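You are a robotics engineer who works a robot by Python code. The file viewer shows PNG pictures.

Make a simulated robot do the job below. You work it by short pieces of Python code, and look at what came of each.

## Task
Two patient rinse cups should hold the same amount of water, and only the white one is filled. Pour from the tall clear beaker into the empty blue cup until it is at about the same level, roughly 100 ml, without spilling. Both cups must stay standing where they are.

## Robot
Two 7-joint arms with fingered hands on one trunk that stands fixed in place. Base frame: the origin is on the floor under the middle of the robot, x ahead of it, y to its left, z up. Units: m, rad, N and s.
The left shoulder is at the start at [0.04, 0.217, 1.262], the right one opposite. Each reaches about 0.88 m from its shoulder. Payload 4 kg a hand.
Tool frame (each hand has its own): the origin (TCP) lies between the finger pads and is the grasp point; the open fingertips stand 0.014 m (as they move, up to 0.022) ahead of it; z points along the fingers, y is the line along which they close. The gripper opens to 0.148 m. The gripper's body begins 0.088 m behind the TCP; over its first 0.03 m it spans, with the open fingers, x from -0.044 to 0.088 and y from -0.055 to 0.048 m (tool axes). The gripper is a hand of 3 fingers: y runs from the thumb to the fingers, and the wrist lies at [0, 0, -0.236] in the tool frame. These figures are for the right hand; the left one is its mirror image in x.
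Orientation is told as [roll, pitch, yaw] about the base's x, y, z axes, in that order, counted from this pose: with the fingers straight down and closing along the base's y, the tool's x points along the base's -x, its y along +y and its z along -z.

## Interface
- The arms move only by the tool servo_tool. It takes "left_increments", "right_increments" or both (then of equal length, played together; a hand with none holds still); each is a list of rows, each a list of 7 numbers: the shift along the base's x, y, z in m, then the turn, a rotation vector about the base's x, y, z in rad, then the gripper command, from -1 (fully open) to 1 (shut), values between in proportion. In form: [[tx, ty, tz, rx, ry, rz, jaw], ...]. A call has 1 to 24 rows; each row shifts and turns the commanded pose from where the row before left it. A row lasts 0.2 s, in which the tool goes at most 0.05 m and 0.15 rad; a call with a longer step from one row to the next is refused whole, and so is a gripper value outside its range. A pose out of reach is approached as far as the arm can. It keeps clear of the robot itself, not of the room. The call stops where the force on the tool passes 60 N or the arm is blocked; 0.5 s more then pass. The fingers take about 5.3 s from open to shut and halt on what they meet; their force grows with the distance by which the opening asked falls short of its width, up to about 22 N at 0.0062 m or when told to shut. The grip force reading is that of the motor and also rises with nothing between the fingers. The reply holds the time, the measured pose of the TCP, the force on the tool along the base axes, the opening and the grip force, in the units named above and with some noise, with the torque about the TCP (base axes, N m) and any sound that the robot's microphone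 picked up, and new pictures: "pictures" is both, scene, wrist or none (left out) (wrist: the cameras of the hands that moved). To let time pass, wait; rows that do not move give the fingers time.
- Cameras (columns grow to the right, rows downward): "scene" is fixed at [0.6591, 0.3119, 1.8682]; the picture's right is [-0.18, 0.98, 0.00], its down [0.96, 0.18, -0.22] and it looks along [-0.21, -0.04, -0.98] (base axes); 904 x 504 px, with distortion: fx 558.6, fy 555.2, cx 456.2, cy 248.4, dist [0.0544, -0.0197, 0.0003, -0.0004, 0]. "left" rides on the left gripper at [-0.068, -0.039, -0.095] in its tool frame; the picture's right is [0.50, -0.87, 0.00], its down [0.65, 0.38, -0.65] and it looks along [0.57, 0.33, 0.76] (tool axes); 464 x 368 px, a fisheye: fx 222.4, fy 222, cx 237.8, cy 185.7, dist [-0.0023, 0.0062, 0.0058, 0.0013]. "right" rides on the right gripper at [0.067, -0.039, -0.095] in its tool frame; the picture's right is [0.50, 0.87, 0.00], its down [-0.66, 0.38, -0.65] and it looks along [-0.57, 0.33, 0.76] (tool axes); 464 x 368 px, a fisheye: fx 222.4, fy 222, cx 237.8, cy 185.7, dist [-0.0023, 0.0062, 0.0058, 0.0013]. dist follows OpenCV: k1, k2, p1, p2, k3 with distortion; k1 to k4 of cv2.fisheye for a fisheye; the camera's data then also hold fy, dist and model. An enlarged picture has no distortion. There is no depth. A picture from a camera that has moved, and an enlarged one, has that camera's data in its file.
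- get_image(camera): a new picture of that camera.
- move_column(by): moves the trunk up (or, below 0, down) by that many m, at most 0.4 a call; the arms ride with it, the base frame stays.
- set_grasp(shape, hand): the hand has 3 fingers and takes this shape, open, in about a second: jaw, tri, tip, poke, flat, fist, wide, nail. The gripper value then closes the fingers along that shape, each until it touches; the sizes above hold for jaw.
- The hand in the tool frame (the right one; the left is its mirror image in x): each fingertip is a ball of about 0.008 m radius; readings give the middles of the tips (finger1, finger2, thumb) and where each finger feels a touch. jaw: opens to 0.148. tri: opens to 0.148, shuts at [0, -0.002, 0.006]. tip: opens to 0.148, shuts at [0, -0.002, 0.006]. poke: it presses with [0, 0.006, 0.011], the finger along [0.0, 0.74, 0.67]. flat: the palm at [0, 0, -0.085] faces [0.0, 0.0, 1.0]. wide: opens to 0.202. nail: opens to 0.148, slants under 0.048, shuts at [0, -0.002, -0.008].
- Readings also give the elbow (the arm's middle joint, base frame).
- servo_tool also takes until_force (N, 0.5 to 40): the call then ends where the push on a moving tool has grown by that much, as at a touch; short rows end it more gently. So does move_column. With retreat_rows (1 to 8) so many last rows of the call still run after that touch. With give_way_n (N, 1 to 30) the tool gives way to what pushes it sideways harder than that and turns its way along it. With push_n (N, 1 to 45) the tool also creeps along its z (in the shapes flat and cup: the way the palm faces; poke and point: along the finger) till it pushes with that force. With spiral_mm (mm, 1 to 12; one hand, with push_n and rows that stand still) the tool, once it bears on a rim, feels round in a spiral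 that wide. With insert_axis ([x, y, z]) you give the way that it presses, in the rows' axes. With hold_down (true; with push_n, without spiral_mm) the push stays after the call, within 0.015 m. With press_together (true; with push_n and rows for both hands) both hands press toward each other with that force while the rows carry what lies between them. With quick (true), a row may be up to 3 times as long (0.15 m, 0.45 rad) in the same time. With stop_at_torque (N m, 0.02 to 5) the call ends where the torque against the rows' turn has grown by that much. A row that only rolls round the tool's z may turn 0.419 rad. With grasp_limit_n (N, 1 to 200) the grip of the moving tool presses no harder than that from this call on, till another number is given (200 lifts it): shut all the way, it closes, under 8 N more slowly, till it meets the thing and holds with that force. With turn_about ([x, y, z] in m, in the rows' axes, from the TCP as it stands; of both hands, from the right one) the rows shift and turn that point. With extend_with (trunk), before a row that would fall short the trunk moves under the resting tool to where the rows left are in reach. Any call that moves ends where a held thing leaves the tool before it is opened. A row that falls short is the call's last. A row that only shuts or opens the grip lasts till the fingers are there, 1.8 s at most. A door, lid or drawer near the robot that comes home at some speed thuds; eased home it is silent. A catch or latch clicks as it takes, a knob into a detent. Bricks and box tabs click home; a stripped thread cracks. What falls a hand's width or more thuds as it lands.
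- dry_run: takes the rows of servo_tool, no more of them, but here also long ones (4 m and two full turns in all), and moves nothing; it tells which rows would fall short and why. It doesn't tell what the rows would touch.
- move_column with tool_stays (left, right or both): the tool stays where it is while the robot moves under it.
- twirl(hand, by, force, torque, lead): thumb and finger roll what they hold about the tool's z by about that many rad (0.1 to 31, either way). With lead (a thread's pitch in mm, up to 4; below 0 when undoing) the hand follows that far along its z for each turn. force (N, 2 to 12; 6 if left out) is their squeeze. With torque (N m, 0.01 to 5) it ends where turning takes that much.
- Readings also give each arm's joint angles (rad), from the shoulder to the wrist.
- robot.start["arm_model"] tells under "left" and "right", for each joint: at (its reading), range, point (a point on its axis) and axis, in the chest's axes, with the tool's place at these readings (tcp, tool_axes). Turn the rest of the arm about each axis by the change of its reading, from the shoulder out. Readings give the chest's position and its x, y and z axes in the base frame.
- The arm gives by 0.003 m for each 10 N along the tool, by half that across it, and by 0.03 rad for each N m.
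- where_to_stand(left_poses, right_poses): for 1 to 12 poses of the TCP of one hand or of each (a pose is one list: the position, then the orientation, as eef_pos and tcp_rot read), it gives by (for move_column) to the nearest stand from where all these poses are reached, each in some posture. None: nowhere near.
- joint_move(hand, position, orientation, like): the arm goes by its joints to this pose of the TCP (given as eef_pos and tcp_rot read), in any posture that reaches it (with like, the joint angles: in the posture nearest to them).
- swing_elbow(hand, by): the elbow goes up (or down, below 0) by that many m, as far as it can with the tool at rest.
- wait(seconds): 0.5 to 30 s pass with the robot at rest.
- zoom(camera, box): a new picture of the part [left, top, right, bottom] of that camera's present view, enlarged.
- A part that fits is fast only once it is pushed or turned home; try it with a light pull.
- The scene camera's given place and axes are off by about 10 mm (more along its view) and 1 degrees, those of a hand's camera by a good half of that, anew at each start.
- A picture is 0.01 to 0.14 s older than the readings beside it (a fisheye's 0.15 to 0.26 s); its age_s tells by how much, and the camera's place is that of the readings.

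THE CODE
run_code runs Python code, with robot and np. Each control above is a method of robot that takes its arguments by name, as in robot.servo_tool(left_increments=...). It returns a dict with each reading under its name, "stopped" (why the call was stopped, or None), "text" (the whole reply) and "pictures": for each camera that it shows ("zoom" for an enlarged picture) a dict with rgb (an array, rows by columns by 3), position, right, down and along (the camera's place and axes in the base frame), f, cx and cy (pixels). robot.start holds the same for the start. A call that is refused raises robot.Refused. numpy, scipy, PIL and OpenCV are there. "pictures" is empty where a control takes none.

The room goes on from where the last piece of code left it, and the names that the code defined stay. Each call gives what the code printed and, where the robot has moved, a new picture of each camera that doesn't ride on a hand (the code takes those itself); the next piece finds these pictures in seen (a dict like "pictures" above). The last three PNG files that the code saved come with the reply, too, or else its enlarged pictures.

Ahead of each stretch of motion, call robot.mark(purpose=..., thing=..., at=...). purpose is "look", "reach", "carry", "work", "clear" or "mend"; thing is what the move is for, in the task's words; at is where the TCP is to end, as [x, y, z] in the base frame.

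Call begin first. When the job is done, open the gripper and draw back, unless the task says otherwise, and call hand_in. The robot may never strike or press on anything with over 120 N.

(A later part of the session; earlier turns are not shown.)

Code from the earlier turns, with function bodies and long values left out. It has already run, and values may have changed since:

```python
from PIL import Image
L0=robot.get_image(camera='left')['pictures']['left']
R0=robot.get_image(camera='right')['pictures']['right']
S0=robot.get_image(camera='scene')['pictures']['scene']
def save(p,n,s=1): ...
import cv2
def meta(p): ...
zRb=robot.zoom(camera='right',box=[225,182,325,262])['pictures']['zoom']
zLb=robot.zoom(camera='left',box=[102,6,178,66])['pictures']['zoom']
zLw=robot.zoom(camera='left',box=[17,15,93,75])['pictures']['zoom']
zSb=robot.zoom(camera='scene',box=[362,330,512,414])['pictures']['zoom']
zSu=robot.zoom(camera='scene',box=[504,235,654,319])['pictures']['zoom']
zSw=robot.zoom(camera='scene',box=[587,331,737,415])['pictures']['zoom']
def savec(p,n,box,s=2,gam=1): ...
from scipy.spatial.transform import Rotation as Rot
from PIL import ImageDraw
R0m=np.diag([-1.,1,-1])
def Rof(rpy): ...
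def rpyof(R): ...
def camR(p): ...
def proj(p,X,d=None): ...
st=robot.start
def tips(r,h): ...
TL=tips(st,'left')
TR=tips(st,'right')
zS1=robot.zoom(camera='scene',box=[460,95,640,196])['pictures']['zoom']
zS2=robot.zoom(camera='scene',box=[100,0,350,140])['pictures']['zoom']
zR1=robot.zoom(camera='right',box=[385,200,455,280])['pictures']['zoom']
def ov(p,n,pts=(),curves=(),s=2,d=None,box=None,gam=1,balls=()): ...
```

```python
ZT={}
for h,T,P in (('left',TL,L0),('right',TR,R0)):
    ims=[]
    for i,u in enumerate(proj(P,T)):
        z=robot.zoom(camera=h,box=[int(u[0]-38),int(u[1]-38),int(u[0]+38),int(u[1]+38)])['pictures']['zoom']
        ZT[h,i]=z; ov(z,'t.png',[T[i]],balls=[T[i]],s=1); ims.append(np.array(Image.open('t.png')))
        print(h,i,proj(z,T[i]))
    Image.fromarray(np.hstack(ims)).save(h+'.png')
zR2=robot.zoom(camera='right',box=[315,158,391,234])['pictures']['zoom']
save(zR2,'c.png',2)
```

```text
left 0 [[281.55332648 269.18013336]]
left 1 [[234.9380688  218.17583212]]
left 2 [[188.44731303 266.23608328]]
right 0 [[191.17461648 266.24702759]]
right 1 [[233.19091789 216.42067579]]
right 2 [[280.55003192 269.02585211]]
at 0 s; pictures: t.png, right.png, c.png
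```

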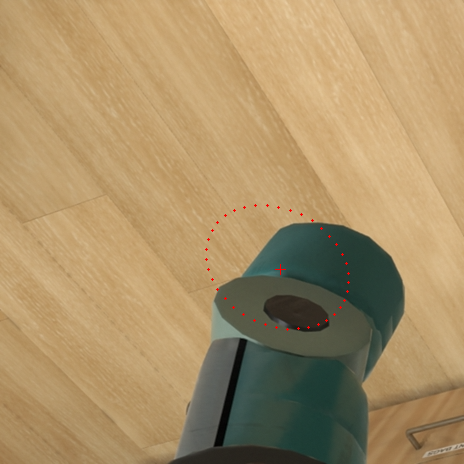

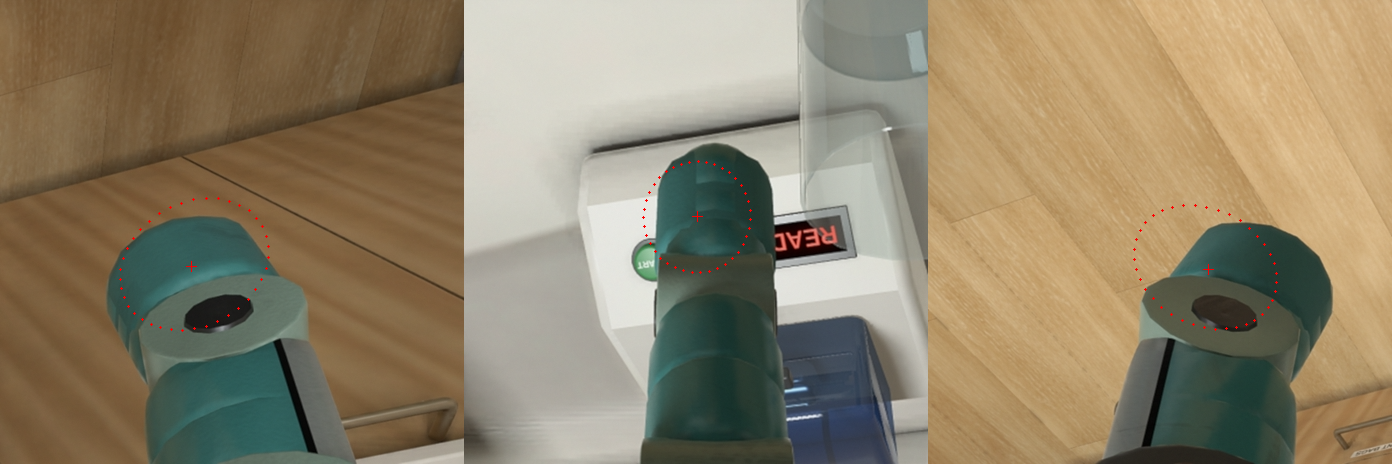

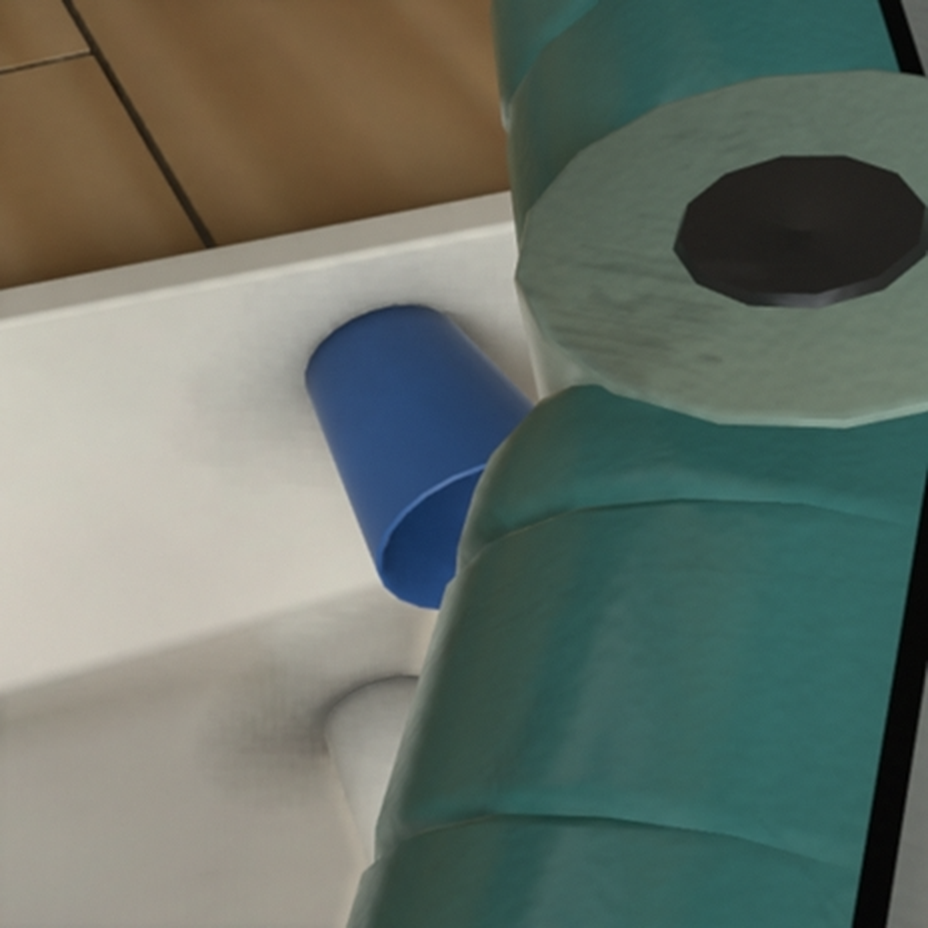

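View /workdir/runs/start0/left.png

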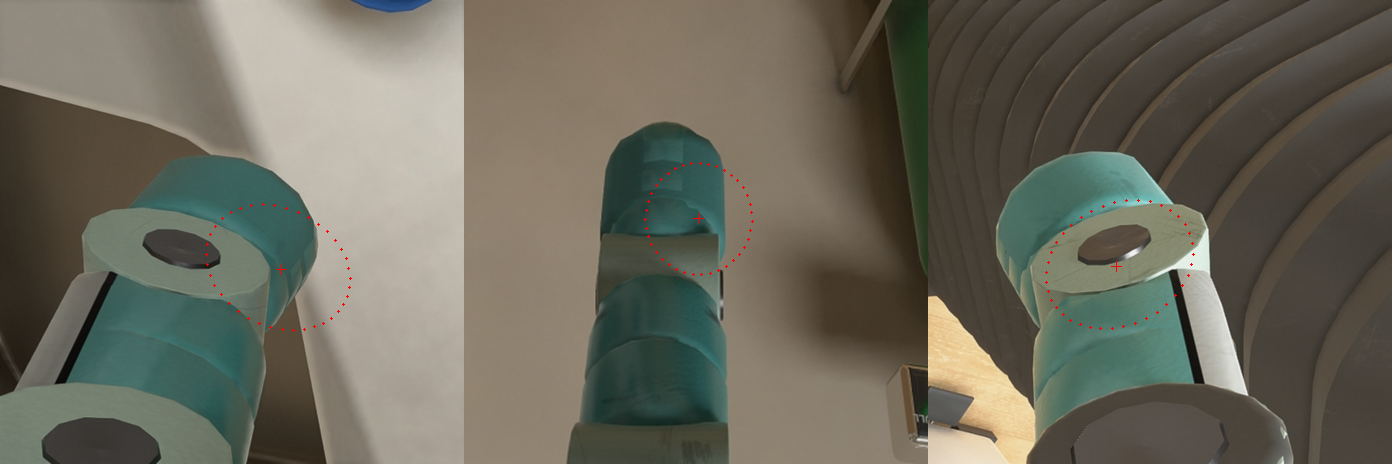

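```python
from scipy.optimize import least_squares
def px(l,s=2,o=(0,0)): return (np.array(l,float)+.5)/s-.5+np.array(o)
O=(200,0)
obs=[
('R',zRb,'brim',px([(252,668),(385,548),(520,541),(580,568),(615,605),(624,640),(605,685),(560,720),(500,744),(440,752)])),
('R',zRb,'bwat',px([(253,385),(290,315),(350,289),(410,282),(470,293),(520,326),(540,372),(520,420),(470,457),(390,474),(320,463),(270,430)])),
('R',zRb,'bbase',px([(246,258),(270,215),(310,187),(380,171),(440,180),(490,208)])),
('S',zSb,'brim',px([(535,26),(653,49),(765,105),(857,190),(922,297),(960,418),(965,542),(940,665),(885,782),(800,877),(695,948),(575,991),(447,997),(325,970),(212,910),(120,821),(53,710),(18,585),(17,455),(48,331),(108,221),(190,134),(298,66),(415,32)],2,O)),
('S',zSb,'bwat',px([(520,114),(700,158),(820,275),(888,500),(850,660),(760,785),(640,852),(520,871),(380,845),(260,770),(175,640),(148,490),(180,330),(270,195),(390,132)],2,O)),
('S',zSu,'urim',px([(500,251),(565,258),(627,282),(682,320),(727,372),(755,430),(765,492),(759,555),(742,615),(709,668),(660,710),(598,736),(531,745),(465,735),(403,711),(349,673),(306,623),(279,565),(267,503),(272,440),(291,379),(326,327),(375,287),(436,261)],2,O)),
('S',zSu,'ubase',px([(232,550),(234,600),(252,655),(290,703),(345,735),(395,746)],2,O)),
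('S',zSu,'ubot',px([(340,432),(400,425),(450,435),(495,462),(528,500),(550,550),(551,600),(535,655),(500,695)],2,O)),
('S',zSw,'wrim',px([(530,245),(597,249),(662,272),(720,311),(768,363),(803,424),(821,490),(822,558),(808,622),(777,680),(730,728),(670,760),(601,775),(531,770),(465,745),(405,703),(358,650),(325,588),(308,525),(308,460),(323,397),(356,340),(403,292),(462,260)],2,O)),
('S',zSw,'wbase',px([(253,350),(220,380),(195,425),(185,475),(190,525),(212,585),(250,632),(292,658)],2,O)),
('S',zSw,'wwat',px([(440,292),(490,288),(550,300),(610,330),(660,380),(695,440),(711,510),(703,590),(665,660),(600,705),(520,722),(460,714)],2,O)),
('L',zLb,'urim',px([(427,290),(484,304),(541,338),(592,387),(634,447),(665,512),(683,575),(688,632),(682,685),(666,728),(637,758),(600,775),(555,780),(505,769),(455,743),(408,706),(366,660),(331,605),(305,545),(293,480),(293,418),(306,362),(334,320),(376,296)])),
('L',zLb,'ubase',px([(690,428),(725,468),(752,520),(768,575),(768,615),(755,655),(735,680)])),
('L',zLw,'wrim',px([(340,550),(372,557),(410,574),(450,606),(490,652),(520,698),(537,740),(540,770),(530,790),(505,796),(470,788),(430,767),(385,730),(345,685),(318,638),(304,595),(307,567),(320,554)])),
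('L',zLw,'wwat',px([(418,593),(403,603),(399,625),(408,660),(430,700),(465,738),(500,762),(526,773)])),
('L',zLw,'wbase',px([(590,637),(625,664),(652,700),(665,735),(664,758),(655,769)])),
('R',zR2,'ubase',px([(306,378),(312,355),(335,330),(370,311),(405,304),(435,310)])),
('R',zR2,'urim',px([(378,565),(385,535),(410,505),(445,480),(480,465),(385,587),(405,602),(432,608)])),
('R',zR2,'wbase',px([(327,735),(335,710),(365,687),(410,677)])),
('R',zRb,'edge',px([(0,249),(928,67)])),('R',zR2,'edge',px([(0,323),(510,223)])),('L',zLb,'edge',px([(893,0),(873,927)])),
('S',zSu,'edge',px([(0,458),(680,0)],2,O)),('S',zSb,'edge',px([(0,475),(700,0)],2,O)),
]
pobs=[('S',zS1,TL[0],px((1298,878))),('S',zS1,TL[2],px((372,142))),('S',zS2,TR[0],px((1350,115))),('S',zS2,TR[1],px((1113,930))),('S',zS2,TR[2],px((478,375))),
('R',zR1,TL[2],px((322,258))),('R',zR1,TL[0],px((272,520))),
('R',ZT['right',0],TR[0],px((182,285),1)),('R',ZT['right',1],TR[1],px((251,203),1)),('R',ZT['right',2],TR[2],px((327,290),1)),
('L',ZT['left',0],TL[0],px((241,222),1)),('L',ZT['left',1],TL[1],px((200,183),1)),('L',ZT['left',2],TL[2],px((146,218),1))]
def rays(p,U,d=None):
    Rm=camR(p); c=np.array(p['position'])
    if d is not None: c=c+Rm@d[:3]; Rm=Rm@Rot.from_rotvec(d[3:6]).as_matrix()
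    U=np.atleast_2d(U).astype(float);f=p['f'];K=np.array([[f,0,p['cx']],[0,p.get('fy',f),p['cy']],[0,0,1]])
    m=p.get('model')
    if m=='fisheye': xy=cv2.fisheye.undistortPoints(U[:,None],K,np.array(p['dist']))[:,0]
    elif m=='radial': xy=cv2.undistortPoints(U[:,None],K,np.array(p['dist']))[:,0]
    else: xy=(U-K[:2,2])/f
    V=np.c_[xy,np.ones(len(xy))]@Rm.T
    return c,V/np.linalg.norm(V,axis=1)[:,None]
def onz(p,U,z,d=None):
    c,V=rays(p,U,d); return c+V*((z-c[2])/V[:,2])[:,None]
names='zc bx by bh br bbr bwh bwr ux uy uh ur ubr uir wx wy wh wr wbr wwh wwr ea ed'.split()
g0=dict(zc=.88,bx=.66,by=.28,bh=.2,br=.055,bbr=.05,bwh=.07,bwr=.05,ux=.46,uy=.48,uh=.08,ur=.033,ubr=.025,uir=.023,wx=.6,wy=.64,wh=.08,wr=.033,wbr=.025,wwh=.05,wwr=.029,ea=.78,ed=.6)
def circs(g):
    z=g['zc']
    return dict(brim=(g['bx'],g['by'],z+g['bh'],g['br']),bwat=(g['bx'],g['by'],z+g['bwh'],g['bwr']),bbase=(g['bx'],g['by'],z,g['bbr']),
     urim=(g['ux'],g['uy'],z+g['uh'],g['ur']),ubase=(g['ux'],g['uy'],z,g['ubr']),ubot=(g['ux'],g['uy'],z+.003,g['uir']),
     wrim=(g['wx'],g['wy'],z+g['wh'],g['wr']),wbase=(g['wx'],g['wy'],z,g['wbr']),wwat=(g['wx'],g['wy'],z+g['wwh'],g['wwr']))
def unpack(x): return dict(zip(names,x[18:])),dict(S=x[:6],L=x[6:12],R=x[12:18])
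def res(x,verbose=False):
    g,D=unpack(x);C=circs(g);r=[]
    for cam,p,k,U in obs:
        if k=='edge':
            X=onz(p,U,g['zc']-.001,D[cam]);e=(X[:,0]*np.cos(g['ea'])+X[:,1]*np.sin(g['ea'])-g['ed'])/.001
        else:
            c=C[k];X=onz(p,U,c[2],D[cam]);e=(np.hypot(X[:,0]-c[0],X[:,1]-c[1])-c[3])/.0006
        if verbose: print(cam,k,np.round(e.mean(),2),np.round(e.std(),2))
        r.append(e)
    for cam,p,X,U in pobs:
        c,V=rays(p,U,D[cam]);e=np.cross(V[0],X-c)/.0012
        if verbose: print(cam,np.round(e,1))
        r.append(e)
    r.append(D['S']/np.array([.007,.007,.012,.012,.012,.012]))
    for k in 'LR': r.append(D[k]/np.array([.004,.004,.006,.007,.007,.007]))
    return np.concatenate(r)
sol=least_squares(res,np.r_[np.zeros(18),[g0[n] for n in names]],x_scale=.01)
g,D=unpack(sol.x);sd=np.sqrt(np.diag(np.linalg.inv(sol.jac.T@sol.jac)))
res(sol.x,True)
for n,s_ in zip(names,sd[18:]): print(n,round(g[n],4),round(s_,4))
print({k:np.round(v,4) for k,v in D.items()})
```

```text
R brim -0.12 1.15
R bwat -0.38 1.18
R bbase 0.0 0.96
S brim 0.05 0.32
S bwat 0.3 0.78
S urim 0.03 0.3
S ubase 0.06 0.28
S ubot 0.0 0.23
S wrim 0.13 0.2
S wbase 0.36 0.19
S wwat 0.32 0.39
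L urim -0.03 0.35
L ubase 0.14 0.59
L wrim -0.18 0.67
L wwat -0.49 0.91
L wbase -0.13 0.34
R ubase -0.22 0.54
R urim -0.01 0.43
R wbase -0.52 0.47
R edge -1.42 0.39
R edge -0.64 0.21
L edge -0.17 1.18
S edge 1.22 0.45
S edge 1.01 0.24
S [-0.1  0.6  0.2]
S [ 0.8  1.1 -0.4]
S [-0.8 -0.6  0.7]
S [ 0.1 -0.1  0. ]
S [ 0.  -0.2  0.1]
R [1.2 0.  0.4]
R [ 0.5 -0.   0.3]
R [-1.  -1.  -0.8]
R [-0.7  0.3 -0.7]
R [0.7 0.9 0.1]
L [ 0.2 -0.2 -0.2]
L [-0.  -0.7 -0.5]
L [-0.5  0.9 -0.1]
zc 0.9127 0.0015
bx 0.6788 0.0008
by 0.2884 0.0008
bh 0.1595 0.0007
br 0.0549 0.0002
bbr 0.0475 0.0005
bwh 0.054 0.0006
bwr 0.0484 0.0002
ux 0.4915 0.0007
uy 0.4794 0.001
uh 0.0792 0.0005
ur 0.033 0.0001
ubr 0.0237 0.0002
uir 0.022 0.0003
wx 0.6137 0.001
wy 0.6311 0.0014
wh 0.0779 0.0007
wr 0.033 0.0001
wbr 0.024 0.0003
wwh 0.0539 0.0008
wwr 0.0277 0.0002
ea 0.7921 0.0029
ed 0.6394 0.0009
{'S': array([-0.0021,  0.0019,  0.0001, -0.0177,  0.0016, -0.0124]), 'L': array([ 0.0047,  0.0051,  0.0006, -0.0055,  0.0057, -0.0049]), 'R': array([-0.0024,  0.0006, -0.0084,  0.0011,  0.0028, -0.0041])}
at 0 s; pictures: none, as the robot has not moved
```

```python
pR=np.array(st['right_eef_pos']);RR=Rof(st['right_tcp_rot'])
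pL=np.array(st['left_eef_pos']);RL=Rof(st['left_tcp_rot'])
def fing(p,d,P,Rm,u,U,off):
    u=np.array(u);n=np.cross(u,[0,0,1.])
    c,V=rays(p,U,d);c=(c-P)@Rm;V=V@Rm
    if c@n<0:n=-n
    X=c+V*((off-c@n)/(V@n))[:,None]
    return np.round(np.c_[X@u,X[:,2]],4)
print(fing(R0,D['R'],pR,RR,[0,-1,0],px([(209,247),(186,347)]),.0105))
print(fing(R0,D['R'],pR,RR,[0,-1,0],px([(229,231),(250,600),(255,650)]),0))
print(fing(R0,D['R'],pR,RR,[.866,.5,0],px([(743,249),(768,347)]),.0105))
print(fing(R0,D['R'],pR,RR,[.866,.5,0],px([(726,233),(712,600),(702,650)]),0))
print(fing(L0,D['L'],pL,RL,[0,-1,0],px([(735,220),(757,319)]),.0105))
print(fing(L0,D['L'],pL,RL,[-.866,.5,0],px([(173,228),(138,324)]),.0105))
def Rside(yaw,pitch=0,roll=0):
    z=np.array([np.cos(yaw)*np.cos(pitch),np.sin(yaw)*np.cos(pitch),-np.sin(pitch)])
    y=np.array([np.sin(yaw),-np.cos(yaw),0]);x=np.cross(y,z)
    return np.c_[x,y,z]@Rot.from_rotvec([0,0,roll]).as_matrix()
rad=np.radians
B=np.array([g['bx'],g['by'],g['zc']]);U_=np.array([g['ux'],g['uy'],g['zc']])
Rg=Rside(rad(45));pg=B+[0,0,.088]+Rg[:,1]*.025
Rp=Rside(rad(45),0,-rad(78));pp=U_+[0,0,.16]+Rg[:,1]*.10
print(pg,pp,Rp)
print(robot.where_to_stand(right_poses=[list(pg)+list(rpyof(Rg)),list(pp)+list(rpyof(Rp))])['text'])
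zR3=robot.zoom(camera='right',box=[150,190,400,368])['pictures']['zoom'];save(zR3,'a.png',2)
```

```text
[[ 0.0768 -0.0182]
 [ 0.0653 -0.0488]]
[[ 0.0823  0.0076]
 [ 0.0393 -0.0834]
 [ 0.0368 -0.0909]]
[[ 0.0774 -0.0181]
 [ 0.0665 -0.0487]]
[[ 0.0835  0.007 ]
 [ 0.0419 -0.0838]
 [ 0.0386 -0.0911]]
[[ 0.0758 -0.019 ]
 [ 0.0645 -0.0481]]
[[ 0.0748 -0.0193]
 [ 0.064  -0.0486]]
[0.69652499 0.27069692 1.00067853] [0.56218652 0.40864912 1.07267853] [[-0.6916548   0.14701577  0.70710678]
 [ 0.6916548  -0.14701577  0.70710678]
 [ 0.20791169  0.9781476   0.        ]]
solution.py:74: UserWarning: Gimbal lock detected. Setting third angle to zero since it is not possible to uniquely determine all angles.
by: None
at 0 s; pictures: scene, a.png
```

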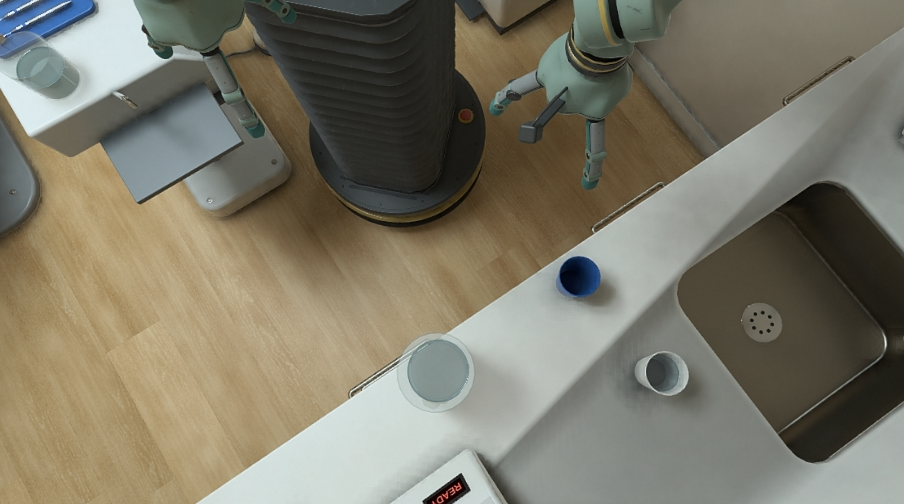

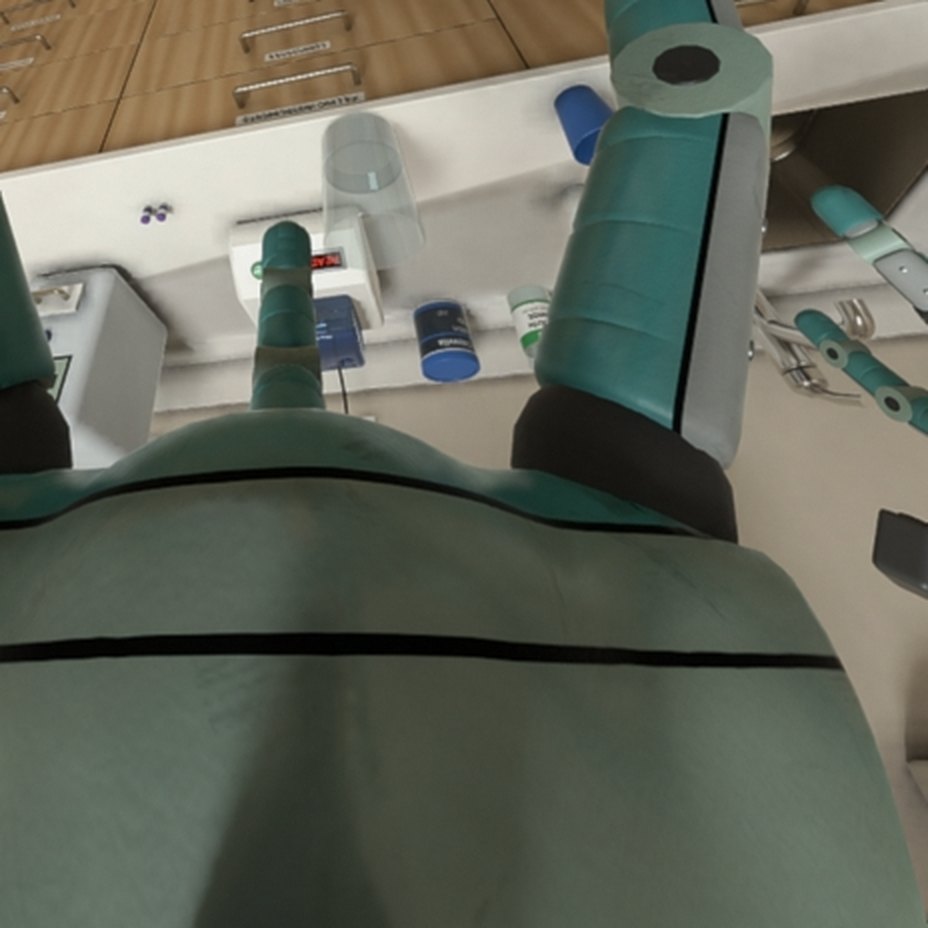

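```python
import warnings;warnings.filterwarnings('ignore')
def pose(p,R): return [float(v) for v in list(p)+list(rpyof(R))]
for yaw in (20,30,38,45,55,65):
    Rg=Rside(rad(yaw));pg=B+[0,0,.088]+Rg[:,1]*.025
    Rp=Rside(rad(yaw),0,-rad(78));pp=U_+[0,0,.16]+Rg[:,1]*.10
    print(yaw,'R',robot.where_to_stand(right_poses=[pose(pg,Rg)])['text'],robot.where_to_stand(right_poses=[pose(pp,Rp)])['text'],
      'L',robot.where_to_stand(left_poses=[pose(pg,Rg)])['text'],robot.where_to_stand(left_poses=[pose(pp,Rp)])['text'])
```

```text
20 R by: -0.2 by: None L by: 0.0 by: 0.0
30 R by: -0.2 by: None L by: -0.1 by: 0.0
38 R by: -0.2 by: None L by: -0.1 by: 0.0
45 R by: -0.2 by: None L by: -0.2 by: 0.0
55 R by: -0.2 by: None L by: -0.2 by: 0.0
65 R by: None by: None L by: -0.2 by: 0.0
at 0 s; pictures: scene
```

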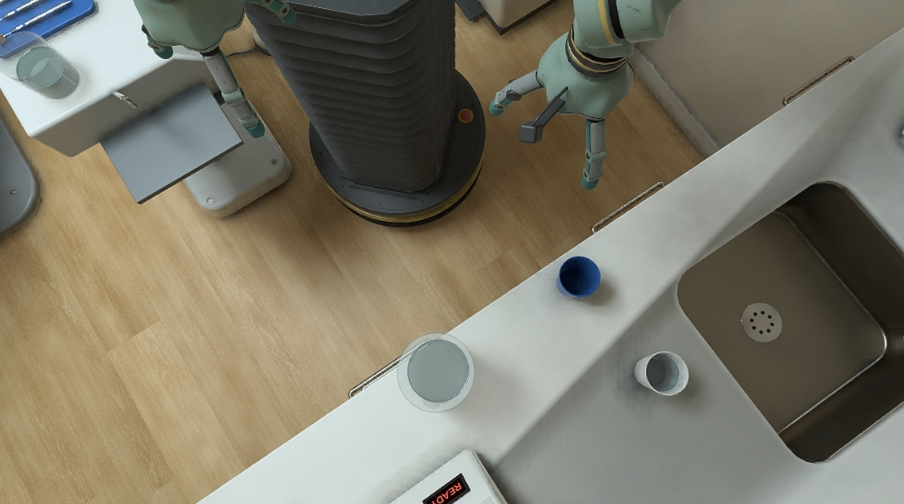

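```python
def rows_from(p0,R0_,wps):
    rows=[];p=np.array(p0);R=R0_
    for q,Rq,j in wps:
        rows.append([float(v) for v in list(q-p)+list(Rot.from_matrix(Rq@R.T).as_rotvec())+[j]]);p=np.array(q);R=Rq
    return rows
for yaw,yawp in ((0,0),(10,20),(20,20),(20,40),(30,30)):
    Rg=Rside(rad(yaw),0,np.pi);pg=B+[0,0,.088]+Rg[:,1]*.025
    Ru=Rside(rad(yawp),0,np.pi)
    wps=[(pg-Rg[:,2]*.09+[0,0,.02],Rg,-1),(pg,Rg,-1),(pg+[0,0,.1],Rg,-1),(U_+[0,0,.19]+Ru[:,1]*.12,Ru,-1)]
    for t in (20,40,60,70,78): wps.append((U_+[0,0,.15]+Ru[:,1]*.10,Rside(rad(yawp),0,np.pi+rad(t)),-1))
    r=robot.dry_run(left_increments=rows_from(pL,RL,wps));print('B',yaw,yawp,r['text'])
print(r.keys())
```

```text
B 0 0 left hand would fall short: row 1, 2, 3, 4, 5, 6 (row 1: joint 5 at its end (1 is at the shoulder); short by 0.137 m and 0.646 rad; another posture of the arm reaches the last pose; with extend_with the robot looks for a place from which the rows are in reach)
left fingertips at the last pose, as now bent (base frame): [[0.496, 0.517, 1.12], [0.496, 0.656, 1.09], [0.496, 0.561, 0.985]]
B 10 20 left hand would fall short: row 1, 2, 3, 4, 5, 6, 7, 8, 9 (row 1: joint 4, 5 at its end (1 is at the shoulder); short by 0.148 m and 0.698 rad; another posture of the arm reaches the last pose; with extend_with the robot looks for a place from which the rows are in reach)
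left fingertips at the last pose, as now bent (base frame): [[0.482, 0.517, 1.12], [0.435, 0.647, 1.09], [0.467, 0.558, 0.985]]
B 20 20 left hand would fall short: row 1, 2, 3, 4, 5, 6, 7, 8, 9 (row 1: joint 4, 5 at its end (1 is at the shoulder); short by 0.154 m and 0.716 rad; another posture of the arm reaches the last pose; with extend_with the robot looks for a place from which the rows are in reach)
left fingertips at the last pose, as now bent (base frame): [[0.482, 0.517, 1.12], [0.435, 0.647, 1.09], [0.467, 0.558, 0.985]]
B 20 40 left hand would fall short: row 1, 2, 3, 4, 5, 6, 7, 8, 9 (row 1: joint 4, 5 at its end (1 is at the shoulder); short by 0.154 m and 0.716 rad; another posture of the arm reaches the last pose; with extend_with the robot looks for a place from which the rows are in reach)
left fingertips at the last pose, as now bent (base frame): [[0.47, 0.512, 1.12], [0.38, 0.618, 1.09], [0.442, 0.546, 0.985]]
B 30 30 left hand would fall short: row 1, 2, 3, 4, 5, 6, 7, 8, 9 (row 1: joint 4, 5 at its end (1 is at the shoulder); short by 0.153 m and 0.733 rad; another posture of the arm reaches the last pose; with extend_with the robot looks for a place from which the rows are in reach)
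left fingertips at the last pose, as now bent (base frame): [[0.476, 0.515, 1.12], [0.406, 0.635, 1.09], [0.454, 0.553, 0.985]]
dict_keys(['stopped', 'text', 'left hand would fall short', 'left fingertips at the last pose, as now bent (base frame)', 'pictures'])
at 0 s; pictures: scene
```

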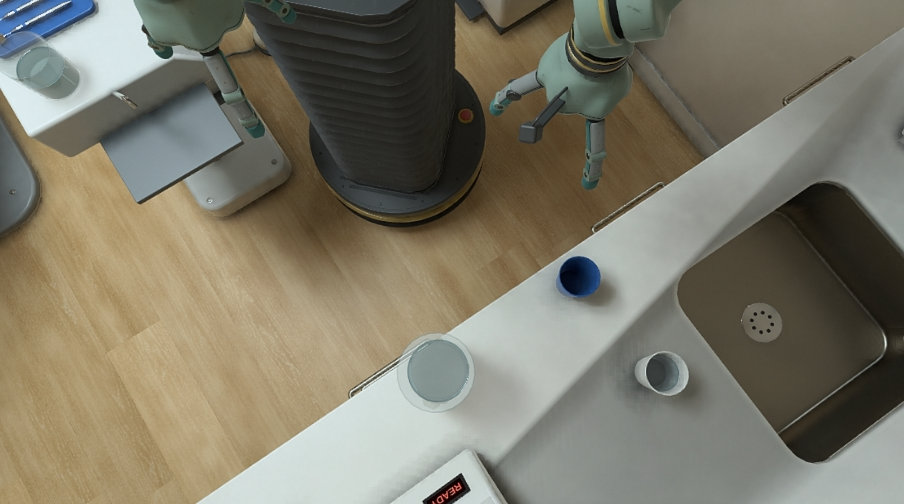

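```python
AM=st['arm_model']['left']
Aat=np.array(AM['at']);Arg=np.array(AM['range']);Apt=np.array(AM['point']);Aax=np.array(AM['axis']);Aax/=np.linalg.norm(Aax,axis=1)[:,None]
Cp=np.array(st['chest position']);CR=np.array(st['chest axes']).T
def rv(v):
    return cv2.Rodrigues(np.asarray(v,float))[0]
def FK(q,dz=0):
    R=CR.copy();t=Cp+[0,0,dz];P=[];A=[]
    for i in range(7):
        P.append(R@Apt[i]+t);A.append(R@Aax[i])
        Ri=rv(Aax[i]*(q[i]-Aat[i]));t=t+R@(Apt[i]-Ri@Apt[i]);R=R@Ri
    p=R@np.array(AM['tcp'])+t;Rt=R@np.array(AM['tool_axes']).T
    P=np.array(P);A=np.array(A)
    J=np.vstack([np.cross(A,p-P).T,A.T])
    return p,Rt,P,J
print(FK(Aat)[:3])
def IK(p,R,q,dz=0,it=60,fix=None):
    q=np.array(q,float)
    for _ in range(it):
        pp,Rt,P,J=FK(q,dz);e=np.r_[p-pp,.3*Rot.from_matrix(R@Rt.T).as_rotvec()];J=J*np.array([1,1,1,.3,.3,.3])[:,None]
        if fix is not None: J[:,fix]=0
        if np.linalg.norm(e)<1e-4: return q,True
        dq=J.T@np.linalg.solve(J@J.T+1e-4*np.eye(6),e);dq*=min(1,.4/np.abs(dq).max())
        q=np.clip(q+dq,Arg[:,0],Arg[:,1])
    return q,False
rng=np.random.default_rng(0)
np.set_printoptions(precision=3,suppress=True,linewidth=160)
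def allik(p,R,dz=0,q2s=(-.1,.2,.5,.8,1.1)):
    out=[]
    for q2 in q2s:
        for _ in range(25):
            q=rng.uniform(Arg[:,0],Arg[:,1]);q[1]=q2
            q,ok=IK(p,R,q,dz,fix=1)
            if ok and not any(np.abs(q-o).max()<.05 for o in out): out.append(q)
    return out
for nm,roll in (('B',np.pi),('A',0)):
    Rg=Rside(rad(15),0,roll);pg=B+[0,0,.088]+Rg[:,1]*.025
    print(nm,'grasp')
    for q in allik(pg,Rg): print(q,FK(q)[2][3])
    Ru=Rside(rad(20),0,roll);Rp=Rside(rad(20),0,roll+(rad(73) if nm=='B' else -rad(73)))
    print(nm,'pour')
    for q in allik(U_+[0,0,.15]+Ru[:,1]*.10,Rp): print(q,FK(q)[2][3])
```

```text
(array([0.34899206, 0.38281013, 1.24208015]), array([[-1.00002004e+00, -1.39252000e-03,  2.59912000e-03],
       [-1.31020000e-03,  1.00000334e+00,  5.02400000e-04],
       [-2.59847000e-03,  5.03400000e-04, -1.00002414e+00]]), array([[0.04024636, 0.14571632, 1.26103331],
       [0.04021866, 0.21581649, 1.26101414],
       [0.0501847 , 0.30742173, 1.32042527],
       [0.10189662, 0.51378943, 1.46530048],
       [0.19006264, 0.48565204, 1.48114888],
       [0.34839364, 0.38271026, 1.47778576],
       [0.3485066 , 0.38271688, 1.42278457]]))
B grasp
[ 0.323 -0.1    0.237  1.662  2.856  0.44  -1.688] [0.184 0.186 0.925]
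[ 0.323 -0.1    0.238  1.662 -0.062 -0.44   1.675] [0.184 0.186 0.925]
[ 0.307  0.2   -0.125  1.662  2.341  0.632 -0.928] [0.177 0.285 0.928]
[ 0.307  0.2   -0.125  1.662 -0.475 -0.632  2.537] [0.177 0.285 0.928]
[ 0.418  0.5   -0.549  1.662  2.142  0.949 -0.516] [0.197 0.377 0.972]
B pour
[ 0.081  0.2    0.907  2.048  1.077 -0.975  0.004] [0.087 0.312 0.91 ]
[ 1.476  0.2    2.234  2.048  1.251 -2.612 -0.762] [0.39  0.312 1.209]
[ 0.081  0.2    0.907  2.049 -2.583  0.976  2.628] [0.087 0.312 0.91 ]
[1.476 0.2   2.234 2.048 2.245 2.612 0.232] [0.39  0.312 1.209]
[ 1.781  0.5    2.512  2.049  0.786 -2.566 -1.372] [0.35  0.407 1.303]
[-0.224  0.5    0.63   2.048  0.614 -0.584  0.58 ] [-0.006  0.406  0.951]
[-0.224  0.5    0.63   2.049 -2.826  0.584 -2.86 ] [-0.006  0.406  0.951]
[ 1.781  0.5    2.512  2.049  1.855  2.566 -0.303] [0.35  0.407 1.303]
[-0.447  0.8    0.446  2.048 -0.126 -0.524  1.551] [-0.041  0.487  1.028]
[-0.447  0.8    0.446  2.049  2.748  0.524 -1.857] [-0.041  0.487  1.028]
[-0.653  1.1    0.319  2.049 -0.511 -0.76   2.313] [-0.033  0.546  1.119]
[-0.653  1.1    0.319  2.049  2.235  0.76  -1.223] [-0.033  0.546  1.119]
A grasp
[ 0.337 -0.1    0.083  1.615 -0.448 -0.47  -1.047] [0.189 0.182 0.928]
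[ 0.369  0.2   -0.298  1.615  2.143  0.769  2.374] [0.197 0.28  0.936]
[ 0.369  0.2   -0.298  1.615 -0.599 -0.769 -0.369] [0.197 0.28  0.936]
[ 0.565  0.5   -0.81   1.615 -0.447 -1.157  0.184] [0.235 0.372 0.993]
[ 0.565  0.5   -0.81   1.615  2.063  1.157  2.695] [0.235 0.372 0.993]
[ 1.461  0.5   -2.332  1.615  0.34  -1.837  1.383] [0.367 0.372 1.204]
A pour
[ 0.106 -0.1    0.43   2.246  0.334 -0.865 -0.284] [0.106 0.192 0.901]
[ 0.012  0.2    0.178  2.246  0.003 -0.896  0.305] [0.074 0.294 0.904]
[0.012 0.2   0.178 2.246 2.672 0.896 2.975] [0.074 0.294 0.904]
[-0.007  0.5   -0.061  2.246 -0.191 -1.056  0.834] [0.068 0.389 0.939]
[-0.006  0.5   -0.061  2.246  2.382  1.056 -2.876] [0.068 0.389 0.939]
[ 0.074  0.8   -0.361  2.246 -0.24  -1.302  1.307] [0.088 0.47  1.002]
[ 0.074  0.8   -0.361  2.246  2.174  1.302 -2.563] [0.088 0.47  1.002]
[ 0.492  1.1   -1.02   2.246 -0.13  -1.661  1.856] [0.143 0.53  1.102]
[ 1.36   1.1   -2.12   2.246  1.916  2.04  -2.067] [0.221 0.53  1.206]
[ 0.493  1.1   -1.022  2.246  2.009  1.662 -2.287] [0.143 0.53  1.102]
at 0 s; pictures: none, as the robot has not moved
```

```python
en=np.array([np.cos(g['ea']),np.sin(g['ea']),0])
tw=np.array([[-.096,.055,-.012],[.096,.055,-.012],[0,-.11,-.012],[-.085,-.05,-.1]])
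for yaw in (20,28,35):
    Rg=Rside(rad(yaw),0,rad(2.6));Ru=Rside(rad(yaw));pg=B+[0,0,.088]+Ru[:,1]*.023
    ppre=pg-Ru[:,2]*.11+[0,0,.05]
    for q2 in (.25,):
        q1,ok=IK(ppre,Rg,[0.37,q2,-0.3,1.8,-0.6,-0.77,-0.37],fix=1)
        print(yaw,q1,ok,ppre, robot.where_to_stand(left_poses=[pose(ppre,Rg)])['text'],robot.where_to_stand(left_poses=[pose(pg,Rg)])['text'])
        print(' grasp',IK(pg,Rg,q1,fix=1),'pour',IK(U_+[0,0,.145]+Ru[:,1]*.105,Rside(rad(yaw),0,-rad(71)),q1,fix=1))
        for s in np.linspace(0,1,11):
            p,R,P,J=FK(Aat+(q1-Aat)*s);T=p+tw@R.T
            print('  ',round(s,1),p,'elbow',P[3],'wrist',P[5],'z',R[:,2],'over edge',round((T@en).max()-g['ed'],3),'minz',round(T[:,2].min(),3),'dB',round(np.linalg.norm(T[:,:2]-B[:2],axis=1).min(),3))
```

```text
20 [ 0.264  0.25  -0.49   2.059 -0.469 -1.31  -0.329] True [0.583 0.229 1.051] by: 0.0 by: 0.0
 grasp (array([ 0.427,  0.25 , -0.439,  1.58 , -0.629, -0.976, -0.183]), True) pour (array([ 0.   ,  0.25 ,  0.117,  2.234, -0.079, -0.904,  0.392]), True)
   0.0 [0.349 0.383 1.242] elbow [0.102 0.514 1.465] wrist [0.348 0.383 1.478] z [ 0.003  0.001 -1.   ] over edge -0.015 minz 1.254 dB 0.249
   0.1 [0.385 0.376 1.206] elbow [0.086 0.549 1.406] wrist [0.341 0.438 1.429] z [ 0.187 -0.262 -0.947] over edge 0.008 minz 1.186 dB 0.238
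   0.2 [0.424 0.359 1.184] elbow [0.075 0.572 1.339] wrist [0.336 0.475 1.369] z [ 0.375 -0.493 -0.785] over edge 0.025 minz 1.136 dB 0.228
   0.3 [0.463 0.342 1.177] elbow [0.07  0.581 1.269] wrist [0.333 0.493 1.303] z [ 0.549 -0.643 -0.534] over edge 0.039 minz 1.112 dB 0.202
   0.4 [0.498 0.331 1.179] elbow [0.07  0.576 1.198] wrist [0.334 0.491 1.235] z [ 0.697 -0.677 -0.239] over edge 0.051 minz 1.112 dB 0.18
   0.5 [0.529 0.33  1.18 ] elbow [0.077 0.556 1.13 ] wrist [0.339 0.469 1.171] z [ 0.809 -0.587  0.037] over edge 0.058 minz 1.121 dB 0.16
   0.6 [0.555 0.334 1.173] elbow [0.088 0.524 1.068] wrist [0.346 0.428 1.116] z [ 0.885 -0.4    0.238] over edge 0.058 minz 1.089 dB 0.139
   0.7 [0.574 0.333 1.151] elbow [0.103 0.479 1.014] wrist [0.354 0.371 1.074] z [ 0.931 -0.163  0.326] over edge 0.046 minz 1.05 dB 0.111
   0.8 [0.586 0.318 1.119] elbow [0.122 0.424 0.971] wrist [0.361 0.303 1.048] z [0.953 0.066 0.297] over edge 0.039 minz 1.009 dB 0.08
   0.9 [0.59  0.284 1.082] elbow [0.141 0.361 0.94 ] wrist [0.365 0.227 1.04 ] z [0.955 0.242 0.174] over edge 0.018 minz 0.974 dB 0.082
   1.0 [0.583 0.229 1.051] elbow [0.159 0.293 0.923] wrist [0.362 0.149 1.051] z [0.94  0.342 0.   ] over edge -0.03 minz 0.952 dB 0.142
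28 [ 0.406  0.25  -0.679  1.946 -0.463 -1.629 -0.069] True [0.593 0.216 1.051] by: 0.0 by: 0.0
 grasp (array([ 0.516,  0.25 , -0.578,  1.497, -0.611, -1.241,  0.028]), True) pour (array([ 0.076,  0.25 ,  0.009,  2.172, -0.304, -1.044,  0.617]), True)
   0.0 [0.349 0.383 1.242] elbow [0.102 0.514 1.465] wrist [0.348 0.383 1.478] z [ 0.003  0.001 -1.   ] over edge -0.015 minz 1.254 dB 0.249
   0.1 [0.393 0.381 1.208] elbow [0.085 0.55  1.406] wrist [0.341 0.442 1.429] z [ 0.219 -0.26  -0.94 ] over edge 0.017 minz 1.185 dB 0.236
   0.2 [0.439 0.37  1.188] elbow [0.073 0.572 1.339] wrist [0.337 0.483 1.368] z [ 0.435 -0.48  -0.762] over edge 0.043 minz 1.137 dB 0.232
   0.3 [0.484 0.36  1.183] elbow [0.07  0.581 1.269] wrist [0.336 0.502 1.299] z [ 0.627 -0.605 -0.491] over edge 0.065 minz 1.116 dB 0.191
   0.4 [0.524 0.357 1.184] elbow [0.074 0.575 1.198] wrist [0.341 0.499 1.228] z [ 0.777 -0.601 -0.187] over edge 0.083 minz 1.12 dB 0.165
   0.5 [0.558 0.361 1.181] elbow [0.086 0.555 1.13 ] wrist [0.351 0.472 1.162] z [ 0.878 -0.472  0.082] over edge 0.093 minz 1.114 dB 0.163
   0.6 [0.583 0.365 1.166] elbow [0.104 0.522 1.07 ] wrist [0.364 0.425 1.105] z [ 0.932 -0.256  0.257] over edge 0.091 minz 1.075 dB 0.137
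   0.7 [0.601 0.357 1.137] elbow [0.127 0.476 1.018] wrist [0.377 0.36  1.063] z [ 0.949 -0.011  0.314] over edge 0.073 minz 1.032 dB 0.107
   0.8 [0.609 0.331 1.102] elbow [0.153 0.421 0.979] wrist [0.387 0.281 1.04 ] z [0.942 0.21  0.263] over edge 0.057 minz 0.992 dB 0.064
   0.9 [0.607 0.282 1.069] elbow [0.179 0.357 0.953] wrist [0.391 0.195 1.036] z [0.917 0.373 0.142] over edge 0.017 minz 0.963 dB 0.067
   1.0 [0.593 0.216 1.051] elbow [0.203 0.288 0.941] wrist [0.384 0.106 1.051] z [0.883 0.469 0.   ] over edge -0.048 minz 0.952 dB 0.142
35 [ 0.561  0.25  -0.861  1.817 -0.322 -1.951  0.199] True [0.602 0.206 1.051] by: 0.0 by: -0.1
 grasp (array([ 0.615,  0.25 , -0.721,  1.4  , -0.516, -1.488,  0.216]), True) pour (array([ 0.15 ,  0.25 , -0.072,  2.099, -0.436, -1.182,  0.781]), True)
   0.0 [0.349 0.383 1.242] elbow [0.102 0.514 1.465] wrist [0.348 0.383 1.478] z [ 0.003  0.001 -1.   ] over edge -0.015 minz 1.254 dB 0.249
   0.1 [0.4   0.384 1.211] elbow [0.082 0.55  1.406] wrist [0.341 0.447 1.431] z [ 0.248 -0.27  -0.93 ] over edge 0.024 minz 1.186 dB 0.235
   0.2 [0.453 0.378 1.197] elbow [0.071 0.573 1.339] wrist [0.337 0.492 1.368] z [ 0.49  -0.483 -0.726] over edge 0.058 minz 1.143 dB 0.216
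   0.3 [0.504 0.377 1.196] elbow [0.07  0.581 1.268] wrist [0.339 0.513 1.297] z [ 0.697 -0.575 -0.428] over edge 0.088 minz 1.13 dB 0.174
   0.4 [0.548 0.386 1.196] elbow [0.078 0.575 1.198] wrist [0.348 0.509 1.223] z [ 0.846 -0.521 -0.114] over edge 0.112 minz 1.139 dB 0.162
   0.5 [0.583 0.398 1.186] elbow [0.096 0.554 1.132] wrist [0.364 0.479 1.154] z [ 0.93  -0.342  0.134] over edge 0.124 minz 1.107 dB 0.141
   0.6 [0.609 0.403 1.16 ] elbow [0.121 0.52  1.074] wrist [0.383 0.425 1.097] z [ 0.96  -0.094  0.265] over edge 0.121 minz 1.06 dB 0.095
   0.7 [0.626 0.389 1.121] elbow [0.152 0.474 1.026] wrist [0.402 0.352 1.056] z [0.949 0.155 0.273] over edge 0.107 minz 1.011 dB 0.061
   0.8 [0.631 0.348 1.08 ] elbow [0.186 0.418 0.992] wrist [0.416 0.265 1.035] z [0.914 0.356 0.194] over edge 0.078 minz 0.972 dB 0.049
   0.9 [0.624 0.285 1.054] elbow [0.219 0.353 0.972] wrist [0.42  0.169 1.034] z [0.867 0.492 0.084] over edge 0.018 minz 0.95 dB 0.055
   1.0 [0.602 0.206 1.051] elbow [0.248 0.284 0.967] wrist [0.409 0.071 1.051] z [ 0.819  0.574 -0.   ] over edge -0.062 minz 0.952 dB 0.142
at 0 s; pictures: scene
```

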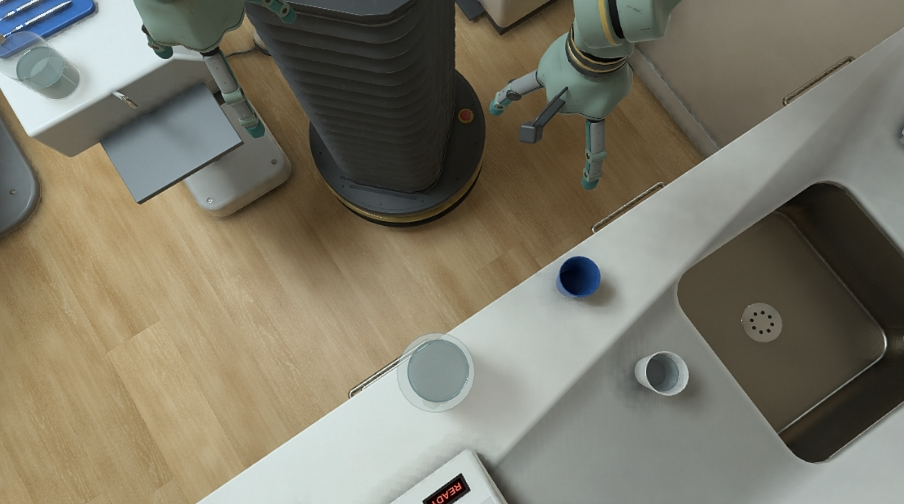

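```python
YAW=rad(22)
Rg=Rside(YAW,0,rad(2.6));Ru=Rside(YAW);pg=B+[0,0,.088]+Ru[:,1]*.023
print(Rg)
tj=np.array([[-.071,.041,.006],[.071,.041,.006],[0,-.082,.006],[-.085,-.05,-.1]])
for back,up in ((.14,.08),(.15,.09)):
    ppre=pg-Ru[:,2]*back+[0,0,up]
    q1,ok=IK(ppre,Rg,[0.37,.25,-0.3,1.8,-0.6,-0.77,-0.37],fix=1);print(q1,ok,ppre)
    for s in np.linspace(0.4,1,13):
        p,R,P,J=FK(Aat+(q1-Aat)*s);T=p+tj@R.T
        print('  ',round(s,2),p,'over edge',round((T@en).max()-g['ed'],3),'minz',round(T[:,2].min(),3),'dB',round(np.linalg.norm(T[:,:2]-B[:2],axis=1).min(),3),'dU',round(np.linalg.norm(T-U_-[0,0,.08],axis=1).min(),3))
print(rpyof(Rg),np.abs(Rof(rpyof(Rg))-Rg).max())
# check my reading of the orientation convention against the robot: only a correct one is reachable at full stretch
q=np.array([1.0,.6,.3,.35,.4,-.5,.9]);p,R,P,J=FK(q)
print(robot.where_to_stand(left_poses=[pose(p,R)])['text'],rpyof(R))
```

```text
[[ 0.017  0.374  0.927]
 [-0.042 -0.926  0.375]
 [ 0.999 -0.045  0.   ]]
[ 0.308  0.25  -0.583  2.176 -0.406 -1.548 -0.298] True [0.558 0.215 1.081]
   0.4 [0.497 0.316 1.186] over edge 0.013 minz 1.132 dB 0.152 dU 0.208
   0.45 [0.513 0.314 1.191] over edge 0.019 minz 1.143 dB 0.14 dU 0.211
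   0.5 [0.526 0.314 1.194] over edge 0.024 minz 1.151 dB 0.129 dU 0.212
   0.55 [0.538 0.316 1.194] over edge 0.028 minz 1.143 dB 0.12 dU 0.212
   0.6 [0.548 0.318 1.19 ] over edge 0.03 minz 1.132 dB 0.112 dU 0.188
   0.65 [0.557 0.319 1.183] over edge 0.029 minz 1.118 dB 0.103 dU 0.161
   0.7 [0.564 0.317 1.172] over edge 0.025 minz 1.102 dB 0.093 dU 0.137
   0.75 [0.569 0.313 1.157] over edge 0.019 minz 1.084 dB 0.084 dU 0.122
   0.8 [0.571 0.303 1.141] over edge 0.016 minz 1.062 dB 0.078 dU 0.123
   0.85 [0.572 0.288 1.124] over edge 0.008 minz 1.038 dB 0.078 dU 0.142
   0.9 [0.57  0.268 1.107] over edge -0.008 minz 1.019 dB 0.091 dU 0.174
   0.95 [0.565 0.243 1.092] over edge -0.03 minz 1.005 dB 0.115 dU 0.199
   1.0 [0.558 0.215 1.081] over edge -0.057 minz 0.998 dB 0.146 dU 0.212
[ 0.317  0.25  -0.603  2.22  -0.381 -1.609 -0.303] True [0.548 0.211 1.091]
   0.4 [0.495 0.31  1.19 ] over edge 0.007 minz 1.135 dB 0.149 dU 0.214
   0.45 [0.51  0.307 1.195] over edge 0.012 minz 1.147 dB 0.137 dU 0.218
   0.5 [0.523 0.307 1.199] over edge 0.017 minz 1.157 dB 0.127 dU 0.22
   0.55 [0.534 0.309 1.2  ] over edge 0.021 minz 1.15 dB 0.118 dU 0.219
   0.6 [0.544 0.311 1.197] over edge 0.023 minz 1.139 dB 0.11 dU 0.194
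   0.65 [0.552 0.313 1.19 ] over edge 0.022 minz 1.126 dB 0.102 dU 0.168
   0.7 [0.558 0.312 1.179] over edge 0.017 minz 1.11 dB 0.094 dU 0.145
   0.75 [0.563 0.307 1.165] over edge 0.01 minz 1.092 dB 0.086 dU 0.132
   0.8 [0.565 0.298 1.149] over edge 0.008 minz 1.069 dB 0.082 dU 0.133
   0.85 [0.565 0.283 1.132] over edge -0.001 minz 1.046 dB 0.085 dU 0.151
   0.9 [0.562 0.263 1.116] over edge -0.017 minz 1.027 dB 0.099 dU 0.182
   0.95 [0.557 0.239 1.102] over edge -0.039 minz 1.015 dB 0.124 dU 0.206
   1.0 [0.548 0.211 1.091] over edge -0.066 minz 1.008 dB 0.156 dU 0.218
[-1.571  1.525  1.955] 1.5265566588595902e-16
by: -0.2 [ 0.712 -0.837 -0.304]
at 0 s; pictures: scene
```

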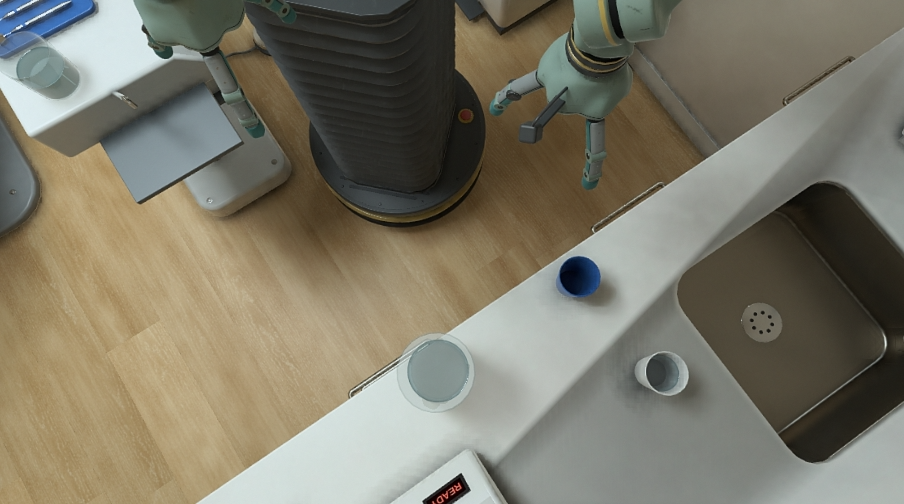

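```python
def clrB(T):
    d=np.maximum(np.linalg.norm(T[:,:2]-B[:2],axis=1)-.055,0);h=np.maximum(T[:,2]-B[2]-.16,0);return np.hypot(d,h).min()-.01
for y_,back,up in ((22,.15,.12),(12,.15,.09),(12,.15,.12),(8,.15,.1),(12,.16,.11)):
    Rq=Rside(rad(y_),0,rad(2.6));ppre=pg-Ru[:,2]*back+[0,0,up]
    q1,ok=IK(ppre,Rq,[0.37,.25,-0.3,1.8,-0.6,-0.77,-0.37],fix=1)
    c=[]
    for s in np.linspace(0,1,41):
        p,R,P,J=FK(Aat+(q1-Aat)*s);c.append(clrB(p+tj@R.T))
    print(y_,back,up,q1,ok,ppre,round(min(c),3))
```

```text
22 0.15 0.12 [ 0.389  0.25  -0.609  2.272 -0.283 -1.72  -0.327] True [0.548 0.211 1.121] 0.022
12 0.15 0.09 [ 0.213  0.25  -0.431  2.29  -0.271 -1.314 -0.559] True [0.548 0.211 1.091] 0.032
12 0.15 0.12 [ 0.285  0.25  -0.434  2.344 -0.168 -1.44  -0.578] True [0.548 0.211 1.121] 0.038
8 0.15 0.1 [ 0.204  0.25  -0.361  2.327 -0.153 -1.256 -0.674] True [0.548 0.211 1.101] 0.038
12 0.16 0.11 [ 0.247  0.25  -0.452  2.354 -0.212 -1.422 -0.563] True [0.539 0.207 1.111] 0.043
at 0 s; pictures: none, as the robot has not moved
```

```python
robot.mark(purpose='reach',thing='tall clear beaker',at=[float(v) for v in pg])
r=robot.joint_move(hand='left',position=[float(v) for v in ppre],orientation=[float(v) for v in rpyof(Rq)],like=[float(v) for v in q1])
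def show(r): print('\n'.join(l for l in r['text'].split('\n') if not l.startswith('right_')),'| stopped:',r['stopped'])
show(r)
if r['stopped'] is None and np.linalg.norm(np.array(r['left_eef_pos'])-ppre)<.01:
    r=robot.set_grasp(shape='wide',hand='left');show(r)
L1=robot.get_image(camera='left')['pictures']['left'];R1=robot.get_image(camera='right')['pictures']['right']
def circ(c,n=48):
    t=np.linspace(0,2*np.pi,n,endpoint=False);return np.c_[c[0]+c[3]*np.cos(t),c[1]+c[3]*np.sin(t),np.full(n,c[2])]
CC=[circ(c,24) for c in circs(g).values()]
ov(L1,'a.png',curves=CC,d=D['L']);ov(R1,'b.png',curves=CC,d=D['R'])
print(meta(L1),Rof(r['left_tcp_rot']).T@camR(L1),RL.T@camR(L0))
```

```text
t: 7.3
left_eef_pos: [0.5384, 0.2066, 1.1098]
left_tcp_rot: [-1.555, 1.525, 1.801]
left_contact_force: [-0.5, -0.1, -0.4]
left_torque: [0.01, -0.05, 0.0]
left_grip_width: 0.148
left_grip_force: 0.1
left_shape: jaw
left_fingertips: [[-0.0709, 0.0408, 0.0064], [0.0706, 0.0409, 0.0064], [0.0005, -0.0829, 0.0055]]
left_joint angles: [1.408, 0.661, -2.011, 2.368, 0.75, -2.665, 1.368]
left_elbow: [0.3388, 0.4188, 1.2001]
trunk travel left (down, up): [-0.432, 0.074]
chest position: [0.0056, 0.0017, 1.2631]
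chest axes: [[1.0, 0.0, -0.0041], [0.0, 1.0, -0.0009], [0.0041, 0.0009, 1.0]] | stopped: None
t: 8.2
left_eef_pos: [0.5384, 0.2069, 1.1098]
left_tcp_rot: [-1.556, 1.525, 1.799]
left_contact_force: [0.1, 0.0, 0.3]
left_torque: [-0.01, 0.01, -0.02]
left_grip_width: 0.2018
left_grip_force: 0.0
left_shape: wide
left_fingertips: [[-0.0951, 0.0545, -0.0119], [0.0948, 0.0551, -0.0128], [-0.0003, -0.1094, -0.014]]
left_joint angles: [1.408, 0.661, -2.011, 2.368, 0.75, -2.665, 1.368]
left_elbow: [0.3383, 0.4194, 1.1977]
trunk travel left (down, up): [-0.432, 0.074]
chest position: [0.0056, 0.0017, 1.2631]
chest axes: [[1.0, 0.0, -0.0041], [0.0, 1.0, -0.0009], [0.0041, 0.0009, 1.0]] | stopped: None
{'position': array([0.439, 0.228, 1.046]), 'right': array([-0.179,  0.824,  0.538]), 'down': array([-0.553, -0.536,  0.637]), 'along': array([ 0.814, -0.184,  0.551]), 'f': 222.4, 'cx': 237.8, 'cy': 185.7, 'fy': 222.0, 'dist': array([-0.002,  0.006,  0.006,  0.001]), 'model': 'fisheye', 'age_s': 0.223} [[ 0.499  0.655  0.568]
 [-0.867  0.377  0.326]
 [-0.    -0.655  0.756]] [[ 0.503  0.655  0.565]
 [-0.864  0.381  0.328]
 [-0.001 -0.653  0.757]]
at 8 s; pictures: scene, a.png, b.png
```

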